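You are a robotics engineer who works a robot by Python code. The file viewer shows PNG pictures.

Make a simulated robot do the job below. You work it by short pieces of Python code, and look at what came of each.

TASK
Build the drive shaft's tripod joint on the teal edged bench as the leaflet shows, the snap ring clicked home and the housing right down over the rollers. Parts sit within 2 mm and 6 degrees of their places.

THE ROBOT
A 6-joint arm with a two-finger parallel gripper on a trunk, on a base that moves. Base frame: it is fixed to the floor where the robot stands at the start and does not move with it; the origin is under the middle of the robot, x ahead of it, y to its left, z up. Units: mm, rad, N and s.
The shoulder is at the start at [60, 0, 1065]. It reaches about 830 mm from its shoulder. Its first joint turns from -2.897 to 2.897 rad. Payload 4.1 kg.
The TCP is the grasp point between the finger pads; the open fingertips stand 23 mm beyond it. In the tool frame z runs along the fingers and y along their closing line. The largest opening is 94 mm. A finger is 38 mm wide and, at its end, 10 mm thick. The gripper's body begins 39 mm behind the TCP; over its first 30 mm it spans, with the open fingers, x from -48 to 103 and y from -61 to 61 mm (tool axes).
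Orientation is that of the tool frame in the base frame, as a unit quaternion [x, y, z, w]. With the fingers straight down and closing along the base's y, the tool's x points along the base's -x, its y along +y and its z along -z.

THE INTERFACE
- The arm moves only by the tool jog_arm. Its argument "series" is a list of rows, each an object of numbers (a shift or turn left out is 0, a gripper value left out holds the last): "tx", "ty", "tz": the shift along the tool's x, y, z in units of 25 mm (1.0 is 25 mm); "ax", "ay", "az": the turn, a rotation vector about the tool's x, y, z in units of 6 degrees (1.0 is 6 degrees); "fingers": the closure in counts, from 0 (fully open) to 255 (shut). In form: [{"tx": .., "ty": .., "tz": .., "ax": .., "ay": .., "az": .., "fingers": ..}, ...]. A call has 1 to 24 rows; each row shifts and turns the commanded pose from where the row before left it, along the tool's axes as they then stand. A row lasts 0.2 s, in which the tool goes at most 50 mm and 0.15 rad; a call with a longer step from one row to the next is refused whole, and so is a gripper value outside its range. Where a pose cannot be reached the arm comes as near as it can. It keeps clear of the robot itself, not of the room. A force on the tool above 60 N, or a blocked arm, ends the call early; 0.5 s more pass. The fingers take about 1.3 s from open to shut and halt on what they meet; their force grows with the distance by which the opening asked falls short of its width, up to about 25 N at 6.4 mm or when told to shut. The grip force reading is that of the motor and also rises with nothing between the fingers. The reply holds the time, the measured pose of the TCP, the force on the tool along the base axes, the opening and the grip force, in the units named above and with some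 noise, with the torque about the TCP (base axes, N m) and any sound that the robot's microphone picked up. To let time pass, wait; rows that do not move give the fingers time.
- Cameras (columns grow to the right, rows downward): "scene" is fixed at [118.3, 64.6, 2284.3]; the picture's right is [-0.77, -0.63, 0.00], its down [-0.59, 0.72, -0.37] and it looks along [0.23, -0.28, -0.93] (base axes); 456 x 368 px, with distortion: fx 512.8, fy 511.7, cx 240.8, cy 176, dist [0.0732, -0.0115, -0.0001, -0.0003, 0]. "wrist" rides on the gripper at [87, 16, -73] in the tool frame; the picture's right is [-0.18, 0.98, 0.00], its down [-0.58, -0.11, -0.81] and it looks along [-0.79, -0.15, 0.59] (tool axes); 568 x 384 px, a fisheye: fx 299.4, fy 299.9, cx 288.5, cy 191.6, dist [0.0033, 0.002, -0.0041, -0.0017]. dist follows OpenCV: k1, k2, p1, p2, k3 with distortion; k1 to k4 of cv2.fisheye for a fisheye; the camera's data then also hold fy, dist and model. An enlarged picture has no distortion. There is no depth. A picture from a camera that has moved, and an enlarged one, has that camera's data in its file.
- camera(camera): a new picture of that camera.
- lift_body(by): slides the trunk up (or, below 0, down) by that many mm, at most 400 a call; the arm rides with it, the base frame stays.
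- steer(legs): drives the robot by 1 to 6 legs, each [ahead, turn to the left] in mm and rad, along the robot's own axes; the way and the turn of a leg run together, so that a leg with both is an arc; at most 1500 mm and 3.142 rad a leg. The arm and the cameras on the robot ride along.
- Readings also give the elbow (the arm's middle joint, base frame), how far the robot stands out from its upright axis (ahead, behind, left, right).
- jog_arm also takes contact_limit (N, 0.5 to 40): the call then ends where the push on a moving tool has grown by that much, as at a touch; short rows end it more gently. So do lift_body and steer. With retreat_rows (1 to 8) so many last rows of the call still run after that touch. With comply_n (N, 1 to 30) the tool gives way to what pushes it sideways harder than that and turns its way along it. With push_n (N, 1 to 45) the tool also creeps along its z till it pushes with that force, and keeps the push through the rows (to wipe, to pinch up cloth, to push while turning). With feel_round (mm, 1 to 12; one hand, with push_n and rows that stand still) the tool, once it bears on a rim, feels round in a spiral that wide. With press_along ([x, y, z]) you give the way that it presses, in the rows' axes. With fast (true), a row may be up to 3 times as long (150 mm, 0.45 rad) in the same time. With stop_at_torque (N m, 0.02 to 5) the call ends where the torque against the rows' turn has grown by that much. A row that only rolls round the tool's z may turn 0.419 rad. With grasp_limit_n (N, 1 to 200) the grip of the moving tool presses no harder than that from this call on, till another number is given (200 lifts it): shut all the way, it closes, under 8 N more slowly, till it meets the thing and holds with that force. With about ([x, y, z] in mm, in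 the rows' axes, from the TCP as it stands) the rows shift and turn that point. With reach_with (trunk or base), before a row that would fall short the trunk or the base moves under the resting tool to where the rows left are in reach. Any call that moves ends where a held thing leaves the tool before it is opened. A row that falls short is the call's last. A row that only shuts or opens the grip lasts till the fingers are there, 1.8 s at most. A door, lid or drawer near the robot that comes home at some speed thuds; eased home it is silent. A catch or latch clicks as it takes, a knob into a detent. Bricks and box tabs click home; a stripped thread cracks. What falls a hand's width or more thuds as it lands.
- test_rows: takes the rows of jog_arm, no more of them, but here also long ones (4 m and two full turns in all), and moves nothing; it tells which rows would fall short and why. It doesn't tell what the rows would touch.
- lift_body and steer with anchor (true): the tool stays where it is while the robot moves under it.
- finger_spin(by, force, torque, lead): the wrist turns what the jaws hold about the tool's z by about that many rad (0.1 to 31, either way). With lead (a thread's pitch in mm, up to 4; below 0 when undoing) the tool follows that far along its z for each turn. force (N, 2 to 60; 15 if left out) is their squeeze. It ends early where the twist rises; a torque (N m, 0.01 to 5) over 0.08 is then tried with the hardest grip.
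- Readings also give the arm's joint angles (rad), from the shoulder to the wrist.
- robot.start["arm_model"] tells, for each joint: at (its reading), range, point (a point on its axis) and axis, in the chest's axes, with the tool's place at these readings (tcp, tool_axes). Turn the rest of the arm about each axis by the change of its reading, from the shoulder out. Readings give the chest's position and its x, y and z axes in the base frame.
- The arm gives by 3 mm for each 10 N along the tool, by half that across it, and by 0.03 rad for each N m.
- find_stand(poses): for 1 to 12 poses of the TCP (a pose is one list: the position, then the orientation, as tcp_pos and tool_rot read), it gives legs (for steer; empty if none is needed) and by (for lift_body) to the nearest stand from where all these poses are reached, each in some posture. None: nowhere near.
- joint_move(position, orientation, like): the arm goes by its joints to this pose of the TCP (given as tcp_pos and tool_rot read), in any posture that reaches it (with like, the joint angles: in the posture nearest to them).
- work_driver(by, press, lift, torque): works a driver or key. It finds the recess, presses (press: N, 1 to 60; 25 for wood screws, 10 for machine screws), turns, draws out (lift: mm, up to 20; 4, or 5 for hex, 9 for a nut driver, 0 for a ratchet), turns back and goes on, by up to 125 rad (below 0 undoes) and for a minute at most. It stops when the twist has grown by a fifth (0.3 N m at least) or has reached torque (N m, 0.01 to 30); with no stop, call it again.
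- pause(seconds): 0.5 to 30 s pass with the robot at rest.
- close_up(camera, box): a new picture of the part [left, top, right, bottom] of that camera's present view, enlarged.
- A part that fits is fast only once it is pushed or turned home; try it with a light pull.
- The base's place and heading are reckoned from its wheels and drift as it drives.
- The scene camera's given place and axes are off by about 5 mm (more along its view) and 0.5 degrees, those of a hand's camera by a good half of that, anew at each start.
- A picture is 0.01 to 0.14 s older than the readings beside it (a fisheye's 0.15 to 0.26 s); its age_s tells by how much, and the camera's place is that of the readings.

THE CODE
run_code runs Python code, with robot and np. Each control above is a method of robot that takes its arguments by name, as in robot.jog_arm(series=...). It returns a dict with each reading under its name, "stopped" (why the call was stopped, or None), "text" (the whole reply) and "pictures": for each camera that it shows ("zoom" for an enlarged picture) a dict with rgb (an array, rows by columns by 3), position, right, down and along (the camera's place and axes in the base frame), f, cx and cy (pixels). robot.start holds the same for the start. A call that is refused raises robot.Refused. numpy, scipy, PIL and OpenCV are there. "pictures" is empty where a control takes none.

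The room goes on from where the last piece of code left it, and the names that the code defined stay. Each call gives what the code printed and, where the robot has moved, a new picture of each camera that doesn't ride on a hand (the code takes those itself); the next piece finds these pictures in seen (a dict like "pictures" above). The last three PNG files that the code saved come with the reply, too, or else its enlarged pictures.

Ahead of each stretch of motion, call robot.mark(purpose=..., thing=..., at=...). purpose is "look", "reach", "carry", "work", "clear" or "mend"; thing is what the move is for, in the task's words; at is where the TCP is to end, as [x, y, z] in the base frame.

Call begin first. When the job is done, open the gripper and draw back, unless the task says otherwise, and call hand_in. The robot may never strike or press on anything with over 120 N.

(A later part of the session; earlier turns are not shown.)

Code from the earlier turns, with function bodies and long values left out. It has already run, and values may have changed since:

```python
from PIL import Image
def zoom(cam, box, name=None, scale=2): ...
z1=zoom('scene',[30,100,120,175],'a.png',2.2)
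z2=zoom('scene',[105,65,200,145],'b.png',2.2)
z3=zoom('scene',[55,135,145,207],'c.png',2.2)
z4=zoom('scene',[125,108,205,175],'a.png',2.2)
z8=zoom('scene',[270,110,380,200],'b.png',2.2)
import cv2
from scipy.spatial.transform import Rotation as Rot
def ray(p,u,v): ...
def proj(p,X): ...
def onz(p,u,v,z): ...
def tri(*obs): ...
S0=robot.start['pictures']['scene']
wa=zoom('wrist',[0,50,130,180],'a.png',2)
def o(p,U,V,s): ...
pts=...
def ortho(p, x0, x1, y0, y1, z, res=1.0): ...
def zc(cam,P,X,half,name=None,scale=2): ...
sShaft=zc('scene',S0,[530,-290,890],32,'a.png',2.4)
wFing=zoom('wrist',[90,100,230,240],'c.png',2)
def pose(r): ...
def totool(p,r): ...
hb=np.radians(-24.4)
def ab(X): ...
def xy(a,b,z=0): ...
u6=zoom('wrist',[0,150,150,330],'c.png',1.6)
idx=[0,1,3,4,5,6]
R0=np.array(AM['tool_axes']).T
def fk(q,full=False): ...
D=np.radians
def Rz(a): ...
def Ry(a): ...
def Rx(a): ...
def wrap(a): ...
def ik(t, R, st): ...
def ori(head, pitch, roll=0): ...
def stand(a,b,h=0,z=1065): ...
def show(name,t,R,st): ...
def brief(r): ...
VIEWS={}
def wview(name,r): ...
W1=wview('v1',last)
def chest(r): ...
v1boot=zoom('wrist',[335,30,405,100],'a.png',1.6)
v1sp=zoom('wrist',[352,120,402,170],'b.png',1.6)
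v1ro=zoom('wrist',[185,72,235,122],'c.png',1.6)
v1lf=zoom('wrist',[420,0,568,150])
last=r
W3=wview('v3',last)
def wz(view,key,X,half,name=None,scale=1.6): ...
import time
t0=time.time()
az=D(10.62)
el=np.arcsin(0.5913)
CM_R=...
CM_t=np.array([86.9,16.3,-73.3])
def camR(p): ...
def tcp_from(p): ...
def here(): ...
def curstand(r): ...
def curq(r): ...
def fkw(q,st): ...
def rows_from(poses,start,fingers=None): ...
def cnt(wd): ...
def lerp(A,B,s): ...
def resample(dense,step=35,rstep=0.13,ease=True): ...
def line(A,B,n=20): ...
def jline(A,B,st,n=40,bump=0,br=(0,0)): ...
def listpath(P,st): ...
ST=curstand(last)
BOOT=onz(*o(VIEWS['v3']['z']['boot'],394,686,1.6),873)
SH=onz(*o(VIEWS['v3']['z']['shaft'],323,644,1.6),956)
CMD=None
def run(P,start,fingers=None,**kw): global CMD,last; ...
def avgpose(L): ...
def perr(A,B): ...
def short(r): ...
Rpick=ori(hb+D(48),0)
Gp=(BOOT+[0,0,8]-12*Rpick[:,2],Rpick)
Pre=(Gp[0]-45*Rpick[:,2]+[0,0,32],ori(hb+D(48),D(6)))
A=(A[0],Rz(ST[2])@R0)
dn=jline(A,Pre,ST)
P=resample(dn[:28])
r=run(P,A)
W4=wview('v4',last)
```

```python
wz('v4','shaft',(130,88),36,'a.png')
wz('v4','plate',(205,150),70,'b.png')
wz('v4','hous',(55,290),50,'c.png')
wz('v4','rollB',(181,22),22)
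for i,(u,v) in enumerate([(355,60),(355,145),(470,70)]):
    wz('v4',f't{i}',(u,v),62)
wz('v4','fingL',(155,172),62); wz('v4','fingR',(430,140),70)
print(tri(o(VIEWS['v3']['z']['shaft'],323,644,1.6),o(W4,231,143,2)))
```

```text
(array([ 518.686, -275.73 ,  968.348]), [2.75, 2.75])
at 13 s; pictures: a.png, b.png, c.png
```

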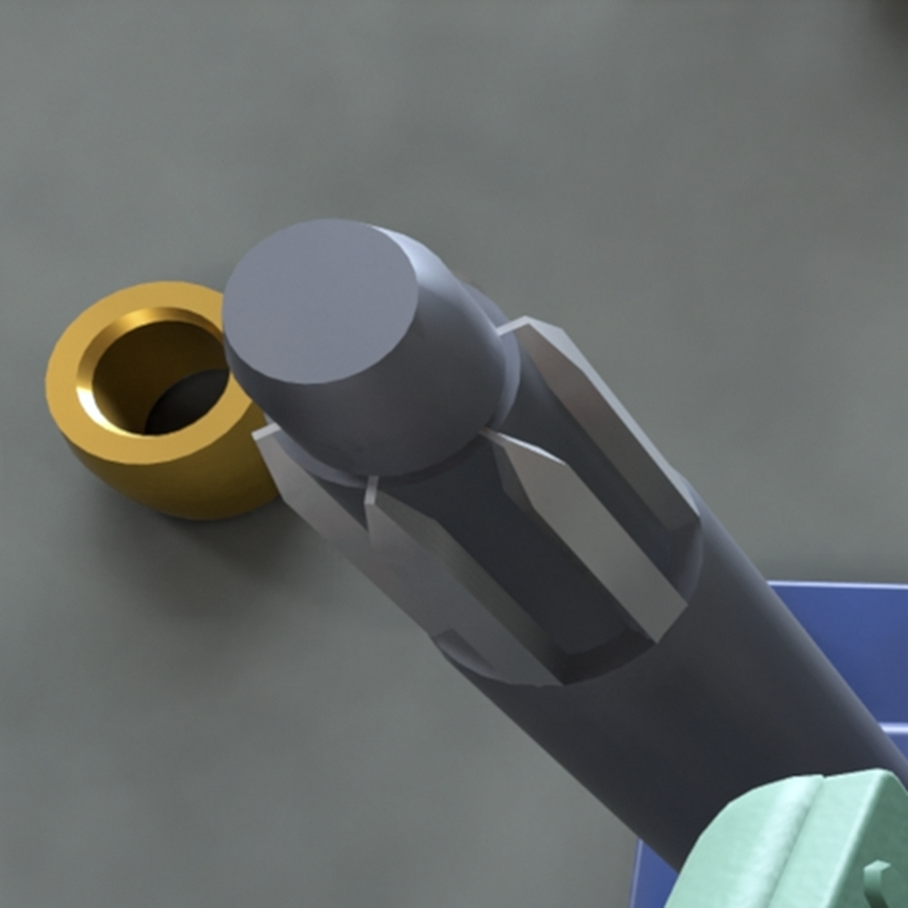

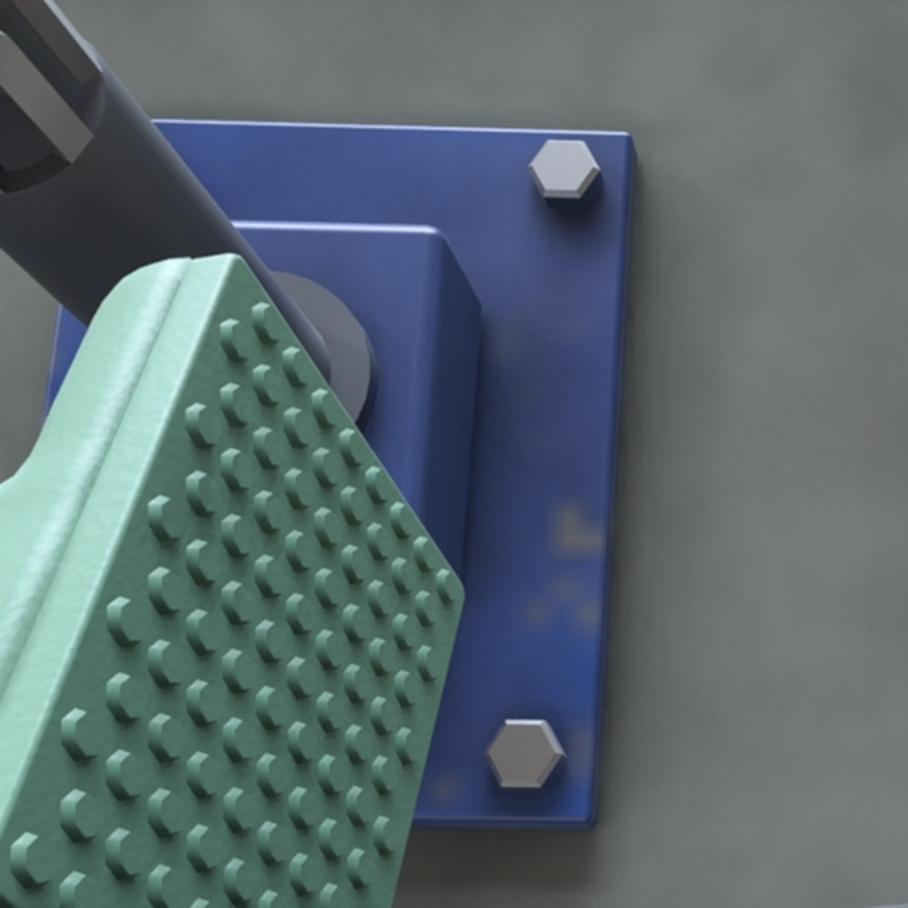

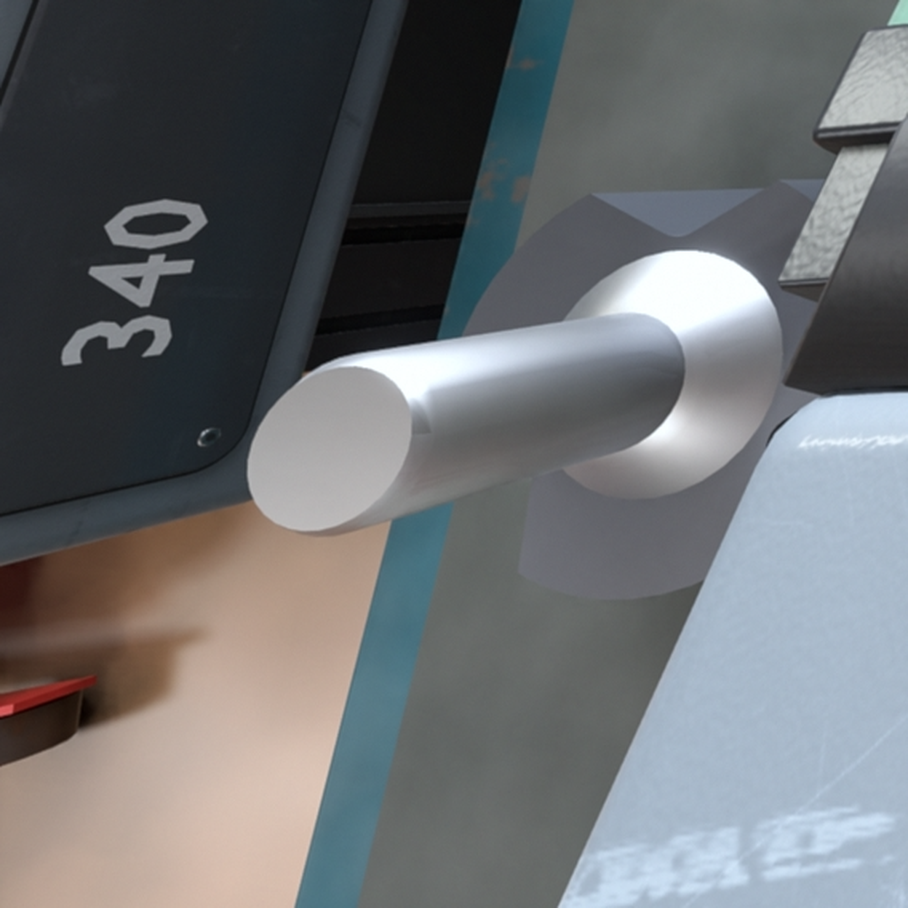

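```python
def save(p,name,scale=1.6):
    im=Image.fromarray(p['rgb'].astype(np.uint8)); im.resize((int(im.width*scale),int(im.height*scale)),Image.LANCZOS).save(name)
save(VIEWS['v4']['z']['fingL'],'a.png',2); save(VIEWS['v4']['z']['fingR'],'b.png',2)
```

```text
at 13 s; pictures: a.png, b.png
```

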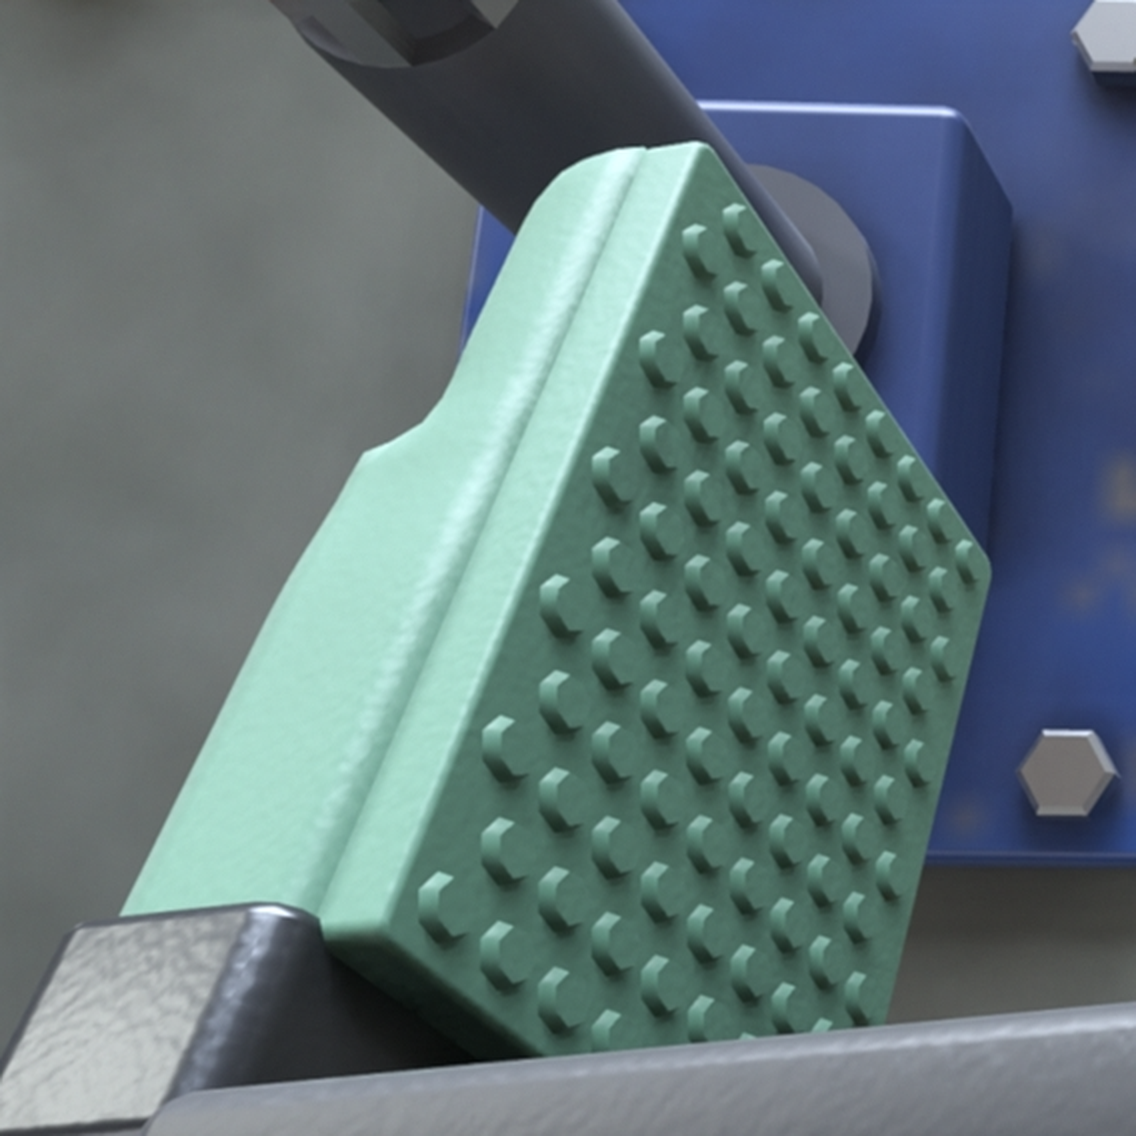

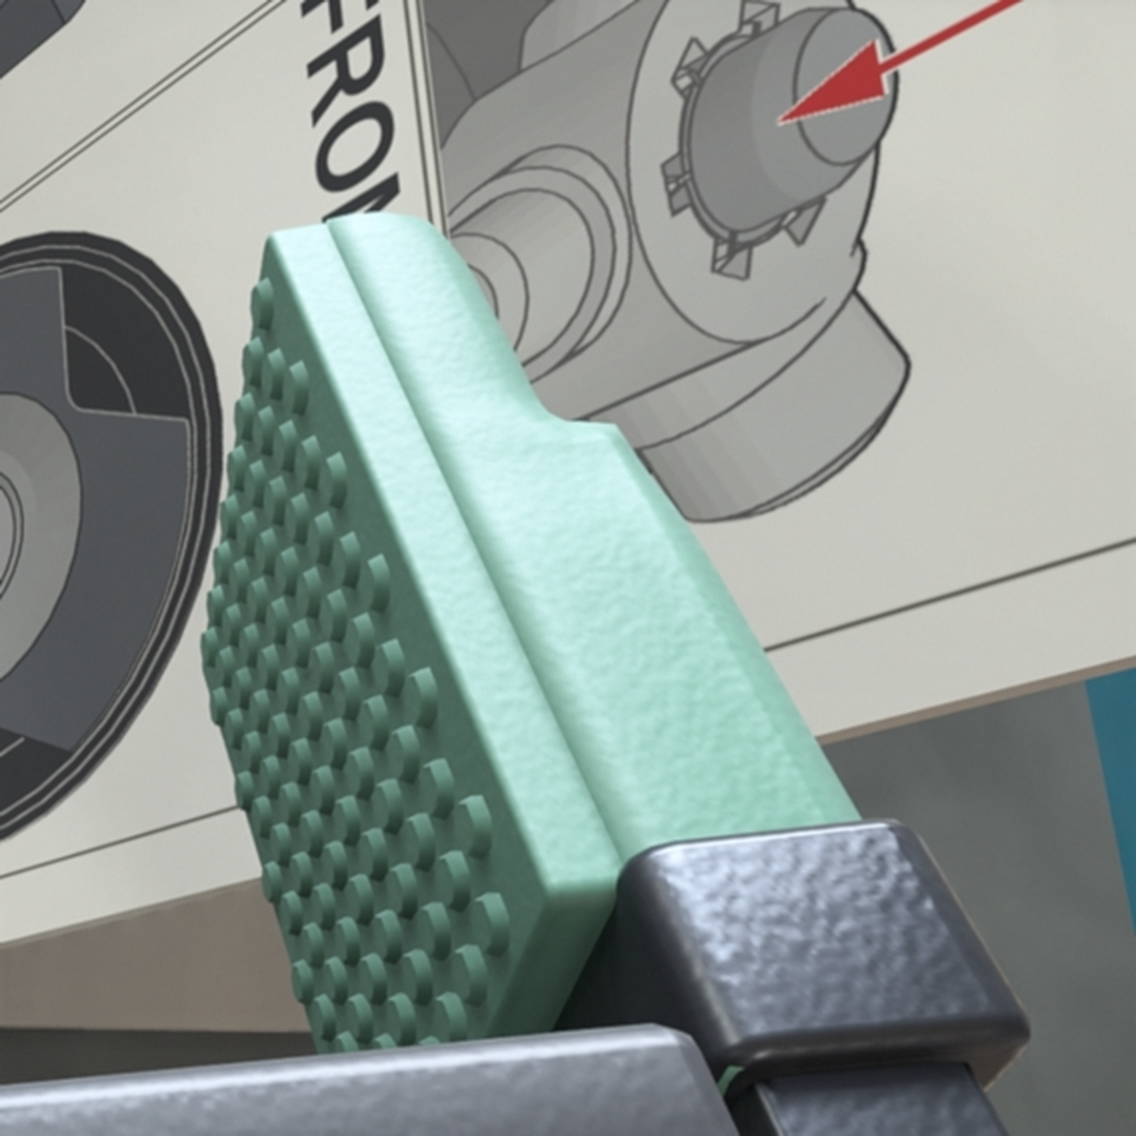

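```python
from scipy.optimize import least_squares
from scipy.sparse import lil_matrix
from scipy import ndimage as ndi
VIEWS['S']={'p':S0,'z':{'l1':z1,'l2':z2,'l3':z3,'l4':z4}}
VIEWS['v0']['z'].update({'t0':u6,'t1':wa,'t2':wFing}); VIEWS['v1']['z'].update({'t0':v1lf})
def camray(view,p,u,v): return camR(VIEWS[view]['p']).T@ray(p,u,v)[1]
OBS=[]
def add(name,view,p,U,V,s): OBS.append((name,view,camray(view,*o(p,U,V,s))))
for k,v in pts.items():
    for (p,u,vv),view in zip(v,('S','v0')): OBS.append((k,view,camray(view,p,u,vv)))
OBS=[x for x in OBS if x[0] not in ('flange',)]
Z3=VIEWS['v3']['z']; Z4=VIEWS['v4']['z']
add('shafttop','v3',Z3['shaft'],323,644,1.6); add('shafttop','v4',Z4['shaft'],321,301,1.6)
add('boottop','v3',Z3['boot'],394,686,1.6); add('boottop','v1',v1boot,475,677,1.6)
add('spidertop','v1',v1sp,458,524,1.6)
add('housetop','v3',Z3['ring'],338,346,1.6); add('housetop','v4',Z4['hous'],330,448,1.6)
add('bolt3','v4',Z4['plate'],564,166,1.6); add('bolt4','v4',Z4['plate'],523,753,1.6); add('bolt4','S',sShaft,717,280,2.4); add('bolt3','v3',W3,502,28,2)
add('ring','v3',Z3['ring'],467,566,1.6); add('ring','S',z8,181,494,2.2); add('ring','v1',W1,513,46,2)
add('rollC','S',z8,600,253,2.2); add('rollC','v1',v1ro,468,497,1.6)
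add('rollerA(near edge)','v4',Z4['shaft'],157,372,1.6)
add('leafletcorner','v4',W4,616,408,2); add('leafletcorner','v3',W3,408,155,2)
# leaflet plane
LO=xy(730,-94,822); LU=(xy(730,332,822)-LO); LU/=np.linalg.norm(LU); LV=xy(880,-94,1082)-LO; LV/=np.linalg.norm(LV)
def rect(p,O,U,V,w,h,res):
    a,b=np.meshgrid(np.arange(0,w,res),np.arange(0,h,res)); X=O+a.reshape(-1,1)*U+b.reshape(-1,1)*V
    uv=proj(p,X).astype(np.float32)
    return cv2.remap(p['rgb'],uv[:,0].reshape(a.shape),uv[:,1].reshape(a.shape),cv2.INTER_CUBIC), uv.reshape(*a.shape,2)
sift=cv2.SIFT_create(contrastThreshold=0.03)
def feats(view):
    F=[]
    for k,p in VIEWS[view]['z'].items():
        if not (k[0] in 'tl' and len(k)==2): continue
        im,uv=rect(p,LO-20*LU-20*LV,LU,LV,470,340,0.5)
        g=cv2.cvtColor(im,cv2.COLOR_RGB2GRAY); m=cv2.erode((g>0).astype(np.uint8),np.ones((15,15)))
        kp,de=sift.detectAndCompute(g,m)
        for q,dd in zip(kp,de if de is not None else []):
            x,y=q.pt; u=[ndi.map_coordinates(uv[...,i],[[y],[x]],order=1)[0] for i in (0,1)]
            F.append((np.array(q.pt),dd,camray(view,p,*u)))
    return F
FE={v:feats(v) for v in ('v3','v4','S','v0','v1')}
def match(a,b):
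    A,B=FE[a],FE[b]
    ms=cv2.BFMatcher(cv2.NORM_L2,True).match(np.array([f[1] for f in A]),np.array([f[1] for f in B]))
    ms=[m for m in ms if np.linalg.norm(A[m.queryIdx][0]-B[m.trainIdx][0])<70 and m.distance<220]
    H,inl=cv2.findHomography(np.array([A[m.queryIdx][0] for m in ms]),np.array([B[m.trainIdx][0] for m in ms]),cv2.RANSAC,0.8)
    return [(m.queryIdx,m.trainIdx) for m,i in zip(ms,inl.ravel()) if i]
rng=np.random.default_rng(0); LOBS=[]; used=set()
for b in ('v4','S','v0','v1'):
    M=match('v3',b); print(b,len(M))
    M.sort(key=lambda m:(m[0] not in used,rng.random()))
    for i,j in M[:45]:
        if i not in used: LOBS.append((f'L{i}','v3',FE['v3'][i][2])); used.add(i)
        LOBS.append((f'L{i}',b,FE[b][j][2]))
FOBS=[(camray('v4',*o(Z4[k],U,V,2)),sx,sy,tip,93.9) for k,U,V,sx,sy,tip in [('fingL',708,141,1,-1,1),('fingL',993,563,-1,-1,1),('fingL',387,931,1,-1,0),('fingR',270,234,1,1,1),('fingR',552,892,1,1,0)]]
STANDOF={'v0':0,'S':0,'v1':1}
def vpose(v):
    V=VIEWS[v]; return avgpose([tcp_from(V['p']),pose(V['r'])])
def rv(x): return Rot.from_rotvec(x).as_matrix()
def BA(obs,verbose=True):
    names=sorted({x[0] for x in obs}); names=[n for n in names if sum(x[0]==n for x in obs)>1]; obs=[x for x in obs if x[0] in names]
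    views=sorted({x[1] for x in obs}); stands=sorted({STANDOF[v] for v in views if v in STANDOF})
    VP={v:vpose(v) for v in views if v!='S'}
    pi=np.array([names.index(x[0]) for x in obs]); vi=np.array([views.index(x[1]) for x in obs]); dr=np.array([x[2] for x in obs])
    sg=np.array([0.0003 if x[1]=='S' else 0.0007 for x in obs])
    e1=np.cross(dr,[0,1,0]); e1/=np.linalg.norm(e1,axis=1)[:,None]; e2=np.cross(dr,e1)
    nv=len(views); ns=len(stands); off=10+6*nv+3*ns
    def cams(x):
        C={}
        for i,v in enumerate(views):
            e=x[10+6*i:16+6*i]
            if v=='S': t=S0['position']+e[:3]*7; R=rv(e[3:]*D(.5))@camR(S0)
            else:
                tt=VP[v][0]+e[:3]*.55; RR=rv(e[3:]*.001)@VP[v][1]
                t=tt+RR@(CM_t+x[:3]*3); R=RR@rv(x[3:6]*D(.35))@CM_R
            if v in STANDOF:
                s=x[10+6*nv+3*stands.index(STANDOF[v]):][:3]; Q=Rz(s[2]*D(1)); c=np.array([100,-180,0])
                t=Q@(t-c)+c+[s[0]*5,s[1]*5,0]; R=Q@R
            C[v]=(t,R)
        return C
    x0=np.zeros(off+3*len(names)); C=cams(x0)
    for j,n in enumerate(names):
        Aa=np.zeros((3,3)); bb=np.zeros(3)
        for k in np.where(pi==j)[0]:
            t,R=C[views[vi[k]]]; d=R@dr[k]; M=np.eye(3)-np.outer(d,d); Aa+=M; bb+=M@t
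        x0[off+3*j:off+3*j+3]=np.linalg.solve(Aa,bb)
    def res(x):
        C=cams(x); T=np.array([C[v][0] for v in views]); RR=np.array([C[v][1] for v in views]); X=x[off:].reshape(-1,3)
        d=np.einsum('nji,nj->ni',RR[vi],X[pi]-T[vi]); d/=np.linalg.norm(d,axis=1)[:,None]
        out=[(d*e1).sum(1)/sg,(d*e2).sum(1)/sg]
        for dd,sx,sy,tip,wd in FOBS:
            Pp=np.array([sx*(19+.4*x[6]),sy*(wd/2+.7+.3*x[7]),23+.5*x[8] if tip else -29+5*x[9]])
            q=(rv(x[3:6]*D(.35))@CM_R).T@(Pp-CM_t-x[:3]*3); out.append(np.cross(q/np.linalg.norm(q),dd)/0.002)
        out.append(x[:off]); return np.concatenate(out)
    s=least_squares(res,x0,loss='soft_l1',f_scale=2,max_nfev=30); x=s.x
    cov=np.linalg.inv(s.jac.T@s.jac); sd=np.sqrt(np.diag(cov))
    n=len(obs); rr=np.hypot(s.fun[:n],s.fun[n:2*n])
    if verbose:
        print('HE t',x[:3]*3,'+-',sd[:3]*3,'r',x[3:6]*.35,'+-',sd[3:6]*.35,'finger',x[6:10], 'fres',s.fun[2*n:2*n+3*len(FOBS)].round(1))
        for i,v in enumerate(views): print(v,x[10+6*i:16+6*i].round(1),'rms',np.sqrt(np.mean(rr[vi==i]**2)).round(2))
        print('stands',x[10+6*nv:off].reshape(-1,3)*[5,5,1])
        for j,nm in enumerate(names):
            if nm[0]!='L': print(nm,x[off+3*j:off+3*j+3].round(1),ab(x[off+3*j:off+3*j+3]).round(1)[:2],sd[off+3*j:off+3*j+3].round(1),rr[pi==j].round(1))
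    return {'ht':CM_t+x[:3]*3,'hR':rv(x[3:6]*D(.35))@CM_R,'C':cams(x),'X':dict(zip(names,x[off:].reshape(-1,3)))}
B=BA(OBS+LOBS)
```

```text
v4 93
S 183
v0 86
v1 125
HE t [-4.284  0.904  1.155] +- [0.555 0.236 0.796] r [-0.043 -0.344 -0.173] +- [0.065 0.07  0.11 ] finger [-1.359  0.105  0.692  0.283] fres [-0.4  0.1 -0.2  0.2  0.1  0.1 -0.6  0.1 -0.4 -0.3  0.   0.1  0.6  0.1
 -0.3]
S [-0.9  0.5 -0.6  0.1 -0.3 -0.5] rms 4.65
v0 [ 0.  -0.   1.4 -0.2 -0.5  0.1] rms 0.59
v1 [-0.  -0.  -0.2  0.3  0.5  0. ] rms 0.91
v3 [-1.1  0.9 -1.5 -0.3 -0.1  0.6] rms 1.04
v4 [ 0.2 -8.5 -4.7  0.  -0.3 -2.7] rms 0.28
stands [[-2.545 -0.472 -0.011]
 [-0.291 -0.264  0.495]]
bolt1 [ 508.6 -215.1  829.5] [552.   14.2] [0.8 1.1 2.5] [0.2 0.2]
bolt2 [ 465.1 -314.6  829.1] [553.6 -94.4] [0.9 1.4 2.4] [0.1 0.2]
bolt3 [ 580.9 -247.1  828.3] [631.1  14.9] [0.7 1.  2.3] [0.7 0.1 1.3 3.5]
bolt4 [ 537.7 -346.8  827.6] [632.9 -93.7] [0.7 1.4 2.4] [0.2 0.3]
boottop [ 582.8 -527.5  875.8] [ 748.6 -239.7] [0.9 2.1 2.2] [0.5 0.4 0.1 0.8]
cross [574.4  10.7 819.9] [518.7 247.1] [1.3 1.2 2.9] [2.2 3.2]
housecorner [ 345.7 -376.1  875.1] [ 470.2 -199.7] [1.2 1.6 2.2] [0.4 0.5]
housecorner2 [ 379.8 -344.7  875.5] [ 488.3 -157.1] [1.1 1.5 2.2] [0.8 0.8]
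housecorner2b [ 379.5 -345.9  818.9] [ 488.5 -158.3] [1.1 1.5 2.5] [0.4 0.5]
housecornerb [ 346.1 -377.5  816.7] [ 471.1 -200.8] [1.2 1.7 2.5] [0.1 0.1]
housetop [ 385.8 -389.6  930.1] [ 512.3 -195.4] [1.  1.5 1.8] [2.3 0.2 0.6 0.5]
leafletcorner [ 624.  -389.   822.2] [729.  -96.5] [0.8 1.5 2.3] [2.8 0.8 0.1 1.5]
ring [ 383.3 -501.5  823.9] [ 556.2 -298.4] [1.2 2.2 3. ] [3.5 1.4 1.1]
rollC [ 323.  -671.7  817.7] [ 571.7 -478.2] [ 2.8 12.1 15.5] [11.   1.1]
rollerA(near edge) [ 451.1 -151.1  826.8] [473.2  48.7] [0.8 0.9 2.2] [0.7 0.3 0.3]
rollerB [ 572.8 -105.7  824.3] [565.3 140.3] [0.9 1.  2.5] [0.2 0.3]
shafttop [ 523.2 -281.4  959.6] [592.7 -40.1] [0.6 1.1 1.7] [2.7 2.1 0.5 0.3]
spidertop [ 682.9 -704.7  838.6] [ 913.  -359.7] [1.6 3.2 2.6] [1.1 0.7 1. ]
at 13 s; pictures: none, as the robot has not moved
```

```python
FO_=FOBS; FOBS=[]
B2=BA([x for x in OBS if x[0]!='rollC']+LOBS)
FOBS=FO_
for v in ('S','v3','v4','v0','v1'):
    t,R=B2['C'][v]; e=[]
    for n,vv,d in LOBS:
        if vv==v:
            q=R.T@(B2['X'][n]-t); e.append(np.linalg.norm(np.cross(q/np.linalg.norm(q),d))*1000)
    print(v,np.sort(e)[::-1][:8].round(2),np.median(e))
```

```text
HE t [-5.728 -0.865 -0.178] +- [2.093 1.919 2.123] r [ 0.116  0.019 -0.169] +- [0.085 0.104 0.162] finger [-0.  0. -0.  0.] fres []
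S [-2.7  0.6  0.6  0.1 -1.  -0.6] rms 7.77
v0 [ 0.1  0.   0.3  1.1 -0.3  0. ] rms 2.57
v1 [-0.   0.   0.9 -1.5  0.2  0. ] rms 4.91
v3 [ 0.6  1.2 -3.2  1.2  2.5  0.3] rms 1.95
v4 [-2.2 -0.6  0.  -0.7  0.7  0.2] rms 0.68
stands [[-2.204  2.384 -0.3  ]
 [-0.506  0.971  0.476]]
bolt1 [ 508.4 -217.1  828. ] [552.7  12.3] [2.6 1.2 3.3] [1.8 2.1]
bolt2 [ 464.  -316.6  828.5] [553.3 -96.7] [2.5 1.3 3.2] [1.  1.1]
bolt3 [ 576.7 -245.4  835.1] [626.6  14.7] [2.7 0.9 2.9] [6.3 5.6 0.5 5.2]
bolt4 [ 535.6 -346.3  842.8] [630.8 -94.1] [2.7 1.6 5.2] [1.1 7.3]
boottop [ 580.4 -529.1  875.1] [ 747.1 -242.1] [2.9 1.9 3.1] [5.7 1.6 0.5 4.3]
cross [579.    7.3 811.7] [524.2 245.8] [4.4 2.5 6.1] [6. 8.]
housecorner [ 343.4 -377.4  875.3] [ 468.6 -201.8] [2.4 1.5 3. ] [1.7 2.1]
housecorner2 [ 377.8 -345.9  875.9] [ 487. -159.] [2.4 1.3 3. ] [0.6 0.6]
housecorner2b [ 377.5 -347.1  819.2] [ 487.2 -160.2] [2.4 1.4 3.2] [1.  1.1]
housecornerb [ 343.7 -378.5  817.3] [ 469.4 -202.7] [2.4 1.5 3.2] [0.8 0.9]
housetop [ 384.3 -387.4  933.6] [ 510. -194.] [2.4 1.2 2.6] [5.9 1.5 5.8 1.1]
leafletcorner [ 619.4 -385.   829.1] [723.1 -94.7] [2.8 1.1 3. ] [11.4  5.6  1.4  3.7]
ring [ 380.1 -498.2  832.7] [ 551.9 -296.6] [2.5 2.4 4.7] [9.5 3.9 0.4]
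rollerA(near edge) [ 447.7 -149.6  832.2] [469.5  48.7] [2.4 1.2 3. ] [4.6 3.3 2.5]
rollerB [ 575.1 -108.3  819.5] [568.5 139. ] [3.  1.4 3.7] [3.  5.6]
shafttop [ 520.2 -280.5  964.4] [589.7 -40.5] [2.5 0.9 2.5] [2.5 8.3 3.6 1.3]
spidertop [ 684.3 -713.4  832.7] [ 917.9 -367. ] [3.7 3.3 3.7] [1.5 3.4 7.8]
S [5.04 5.04 4.97 4.45 4.31 4.19 4.17 4.1 ] 1.6750343670696357
v3 [5.94 4.4  3.27 2.79 2.73 2.68 2.43 2.32] 0.37716294868678923
v4 [0.88 0.85 0.83 0.68 0.55 0.46 0.39 0.36] 0.22880805998562734
v0 [4.93 3.84 3.22 3.03 0.88 0.79 0.71 0.68] 0.24563708353212224
v1 [7.63 7.59 7.44 7.2  6.58 6.29 6.04 5.95] 0.5417126942406408
at 13 s; pictures: none, as the robot has not moved
```

```python
import scipy.optimize as so
def least_squares(f,x0,loss='linear',f_scale=1,max_nfev=None):
    s=so.least_squares(f,x0,x_scale='jac',max_nfev=25)
    if loss!='linear': s=so.least_squares(f,s.x,x_scale='jac',loss=loss,f_scale=f_scale,max_nfev=25)
    return s
FOBS=[]
B2=BA(OBS+LOBS)
FOBS=FO_
B=BA(OBS+LOBS)
```

```text
HE t [-1.426 -0.017 -2.798] +- [1.782 1.695 2.028] r [ 0.008 -0.445 -0.424] +- [0.069 0.075 0.132] finger [-0.  0.  0.  0.] fres []
S [ 0.2  0.3 -0.7  0.2  0.4 -0. ] rms 0.44
v0 [-0.1 -0.1  0.9 -0.5 -0.2  0. ] rms 0.35
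v1 [ 0.  -0.   0.6 -0.2 -0.1  0. ] rms 0.35
v3 [-0.2  0.1 -1.  -0.2  0.1  0.5] rms 0.36
v4 [ 0.2  0.1 -0.4  0.5 -0.1 -0.7] rms 0.26
stands [[-2.435 -4.015  0.046]
 [ 1.305 -1.099  0.537]]
bolt1 [ 506.6 -215.3  837.4] [550.3  13.2] [2.3 1.  2.8] [0.3 0.3]
bolt2 [ 464.  -314.3  837.1] [552.4 -94.6] [2.2 1.1 2.7] [0.3 0.3]
bolt3 [ 578.4 -246.5  836.4] [628.6  14.4] [2.3 0.8 2.6] [0.3 0.3 1.5 2.9]
bolt4 [ 536.  -345.6  835.9] [630.9 -93.3] [2.3 0.9 2.7] [0.3 0.7]
boottop [ 581.5 -523.9  884.5] [ 746.  -236.9] [2.5 1.5 2.6] [0.8 0.5 0.2 0.7]
cross [569.6   8.4 828.7] [515.3 243. ] [2.4 1.4 2.9] [0.1 0.1]
housecorner [ 346.  -376.2  882.4] [ 470.5 -199.7] [2.1 1.2 2.6] [0.2 0.2]
housecorner2 [ 379.6 -344.9  882.8] [ 488.2 -157.2] [2.1 1.2 2.6] [1.  1.1]
housecorner2b [ 379.2 -346.   826.7] [ 488.3 -158.4] [2.2 1.2 2.8] [0.6 0.6]
housecornerb [ 346.2 -377.6  824.5] [ 471.3 -200.8] [2.2 1.3 2.8] [0.1 0.1]
housetop [ 385.7 -388.4  937.6] [ 511.7 -194.4] [2.1 1.  2.3] [0.9 0.3 0.2 0.2]
leafletcorner [ 621.9 -387.   830.5] [726.2 -95.5] [2.4 1.  2.6] [2.  0.5 0.1 1.3]
ring [ 384.3 -501.1  829.1] [ 557.  -297.6] [2.2 1.5 2.9] [1.  1.  0.4]
rollC [ 327.  -660.1  837.5] [ 570.5 -466. ] [2.4 2.4 3.3] [0.5 0.4]
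rollerA(near edge) [ 449.4 -152.1  834.6] [472.1  47.1] [2.1 1.  2.6] [0.4 0.3 0.1]
rollerB [ 569.6 -106.5  832.3] [562.7 138.3] [2.4 1.1 2.8] [0.1 0.1]
shafttop [ 521.2 -280.4  966.6] [590.5 -40.1] [2.2 0.8 2.2] [0.6 1.6 0.7 0.4]
spidertop [ 681.8 -699.3  847.4] [ 909.8 -355.2] [2.9 2.4 2.8] [0.3 0.5 0.1]
HE t [-3.487  0.766  0.018] +- [0.538 0.228 0.758] r [-0.057 -0.413 -0.319] +- [0.062 0.067 0.104] finger [-0.736  0.983 -0.513  0.102] fres [-0.8  0.1 -0.4  0.4 -0.1  0.1 -0.9 -0.1 -0.5  0.  -0.  -0.   0.9  0.2
 -0.5]
S [ 0.5  0.3 -1.4  0.3  0.4 -0.2] rms 0.44
v0 [-0.1 -0.1  1.5 -0.7 -0.5  0.1] rms 0.35
v1 [ 0.   0.   0.  -0.2  0.1  0. ] rms 0.35
v3 [ 0.   0.4 -1.  -0.3  0.1  0.7] rms 0.36
v4 [-0.  -0.3 -0.2  0.5 -0.3 -0.7] rms 0.27
stands [[-0.875 -5.066  0.036]
 [ 1.526  1.153  0.555]]
bolt1 [ 508.6 -214.4  835.7] [551.8  14.8] [0.8 0.8 1.4] [0.4 0.4]
bolt2 [ 466.  -313.1  835.3] [553.7 -92.7] [0.8 0.9 1.4] [0.3 0.3]
bolt3 [ 580.2 -245.7  834.7] [629.9  15.9] [0.6 0.6 1. ] [0.2 0.2 1.5 3. ]
bolt4 [ 537.7 -344.4  834. ] [632.  -91.5] [0.6 0.7 1.2] [0.3 0.8]
boottop [ 582.8 -522.4  882.2] [ 746.6 -235. ] [0.9 1.1 1.3] [0.7 0.5 0.2 0.6]
cross [571.9   8.6 827.3] [517.2 244.1] [1.  1.  1.7] [0.1 0.1]
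housecorner [ 348.2 -374.7  880.4] [ 471.9 -197.4] [0.9 1.  1.3] [0.2 0.2]
housecorner2 [ 381.8 -343.5  880.8] [ 489.6 -155.1] [0.9 1.  1.3] [0.9 1. ]
housecorner2b [ 381.4 -344.5  824.9] [ 489.6 -156.2] [0.9 1.  1.5] [0.6 0.7]
housecornerb [ 348.4 -376.   822.6] [ 472.6 -198.5] [1.  1.1 1.5] [0.1 0.1]
housetop [ 387.8 -387.   935.4] [ 513.  -192.2] [0.8 0.7 0.8] [0.8 0.3 0.1 0.3]
leafletcorner [ 623.3 -385.8  828.6] [727.  -93.9] [0.7 0.7 1.1] [2.  0.5 0.1 1.3]
ring [ 386.2 -499.3  827. ] [ 557.9 -295.2] [0.9 1.2 1.7] [1.  1.  0.4]
rollC [ 328.8 -657.7  835.3] [ 571.1 -463.1] [1.2 1.9 2.3] [0.5 0.4]
rollerA(near edge) [ 451.7 -151.3  833. ] [473.8  48.8] [0.7 0.7 1.1] [0.5 0.4 0.2]
rollerB [ 571.6 -106.   830.7] [564.4 139.6] [0.9 0.8 1.5] [0.1 0.1]
shafttop [ 523.1 -279.6  964.5] [591.9 -38.5] [0.6 0.5 0.8] [0.8 1.7 0.6 0.2]
spidertop [ 682.5 -697.4  845.3] [ 909.6 -353.2] [1.4 1.8 1.6] [0.3 0.4 0.2]
at 13 s; pictures: none, as the robot has not moved
```

```python
def cor(view,p=None,frame='base',tp=None):
    V=VIEWS[view]; p=V['p'] if p is None else (V['z'][p] if isinstance(p,str) else p)
    if frame=='tool': t,R=B['ht'],B['hR']
    elif tp is None and view in B['C']: t,R=B['C'][view]
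    else:
        tt,RR=vpose(view) if tp is None else tp; t=tt+RR@B['ht']; R=RR@B['hR']
    Q=R@camR(V['p']).T@camR(p); q=dict(p); q['position']=t; q['right'],q['down'],q['along']=Q.T
    return q
BOOT=B['X']['boottop']; SH=B['X']['shafttop']
Gp=(BOOT+[0,0,8]-12*Rpick[:,2],Rpick)
Pre=(Gp[0]-40*Rpick[:,2]+[0,0,26],ori(hb+D(48),D(5)))
A=avgpose([vpose('v4'),vpose('v4'),fkw(curq(last),ST)])
P=resample(jline(A,Pre,ST),step=30); listpath(P[-3:]+[Gp],ST)
r=run(P,A,fingers=np.linspace(0,cnt(62),len(P))); short(r)
W5=wview('v5',last); VIEWS['v5']['cmd']=CMD
print(perr(tcp_from(W5),CMD),perr(pose(last),CMD),perr(fkw(curq(last),ST),CMD))
save(W5,'a.png',2)
wz('v5','boot',proj(cor('v5'),BOOT-[0,0,15])[0],85,'b.png')
s1=zoom('scene',[200,40,380,190],'c.png',2.2)
```

```text
tcp [ 717. -235.  936.] wr [ 623. -384.  959.] cam [ 693. -297. 1041.] ([35, 49, 104, 84, 84, 24], 31)
tcp [ 714. -261.  923.] wr [ 604. -398.  941.] cam [ 684. -324. 1026.] ([38, 51, 105, 89, 84, 23], 31)
tcp [ 712. -274.  916.] wr [ 594. -405.  932.] cam [ 679. -337. 1018.] ([40, 52, 105, 91, 84, 23], 31)
tcp [ 739. -244.  890.] wr [ 620. -375.  890.] cam [ 700. -314.  985.] ([35, 59, 101, 97, 87, 20], 28)
time: 15.6 | tcp_pos: [533.0, -542.3, 915.7] | tool_rot: [0.721, 0.152, 0.662, -0.135] | ft_force: [-0.4, 0.2, -0.5] | moment: [0.05, -0.01, 0.02] | width: 61.6 | gripper_force: 0.0 | joint angles: [0.696, 0.911, 0.0, 1.836, 1.583, 1.473, 0.387] | joints allow a turn about the tool's z of: [2.618, -3.316] | trunk travel left (down, up): [-495.0, 95.0] | chest position: [126.1, -202.1, 1065.9] | stops so far: 1
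(array([-1.22,  0.38, -0.69]), array([-0.35, -0.35, -0.05])) (array([-2.16,  0.95, -0.51]), array([-0.33, -0.18, -0.14])) (array([-0.69,  0.5 ,  0.3 ]), array([-0.43, -0.3 , -0.01]))
at 16 s; pictures: scene, a.png, b.png, c.png
```

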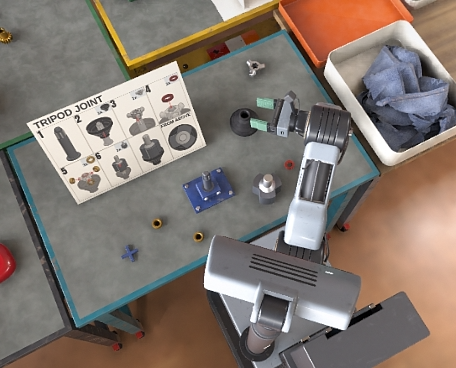

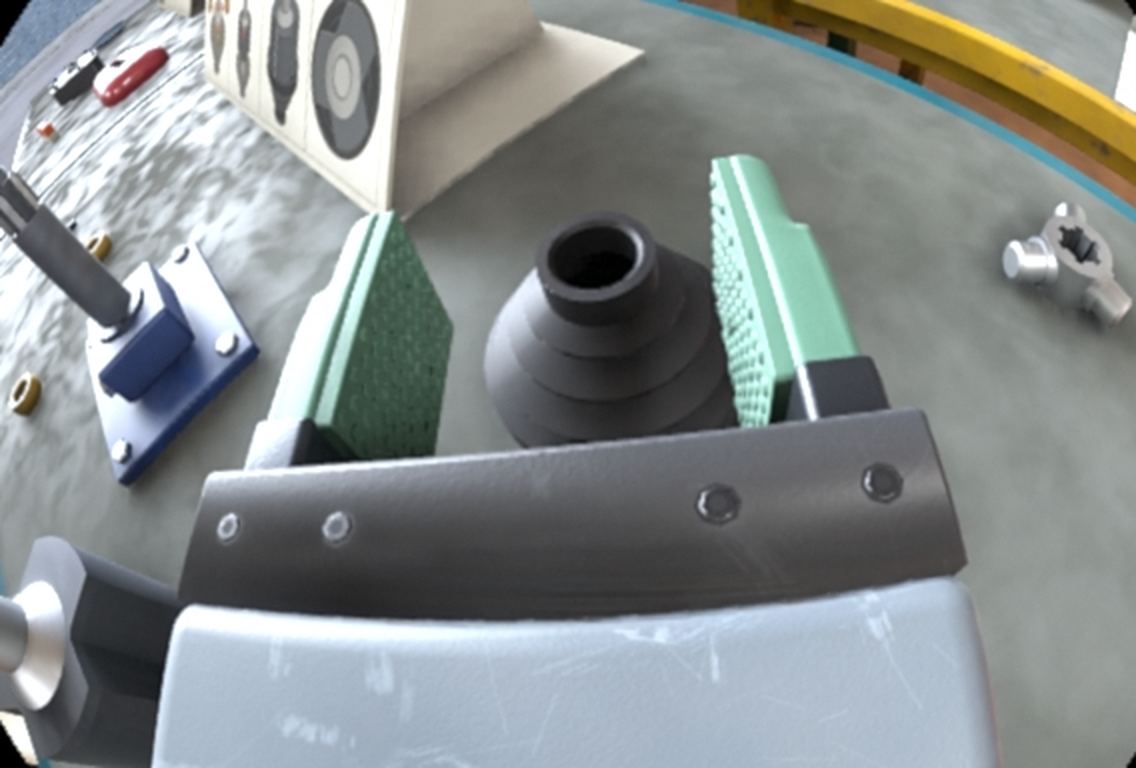

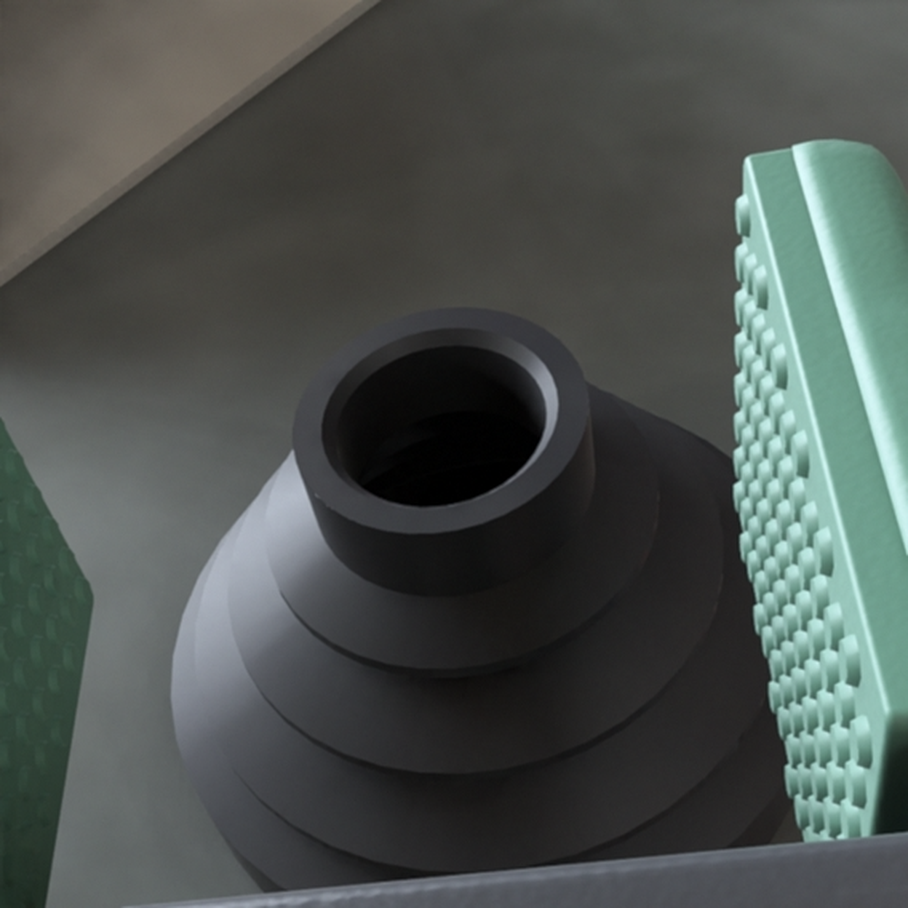

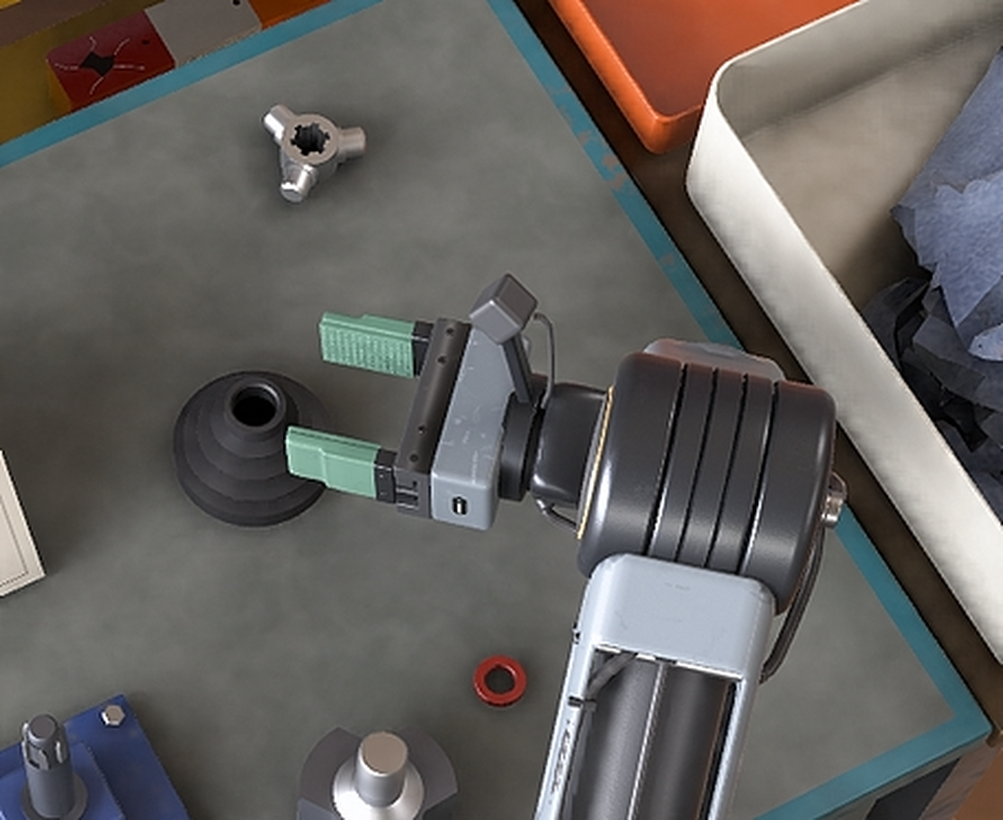

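```python
def comp(A,Bp): return A[0]+A[1]@Bp[0], A[1]@Bp[1]
def inv(A): return -A[1].T@A[0], A[1].T
TC=comp(VIEWS['v4']['cmd'],comp(inv(A),Pre)); VIEWS['v5']['cmd']=TC
print(perr(vpose('v5'),TC))
wz('v5','spider',(532,130),36,'a.png')
wz('v5','plate',(70,180),70,'b.png',2)
wz('v5','fingL',(185,168),64,'c.png',2)
```

```text
(array([-1.24,  0.43, -0.81]), array([-0.11, -0.18,  0.19]))
at 16 s; pictures: a.png, b.png, c.png
```

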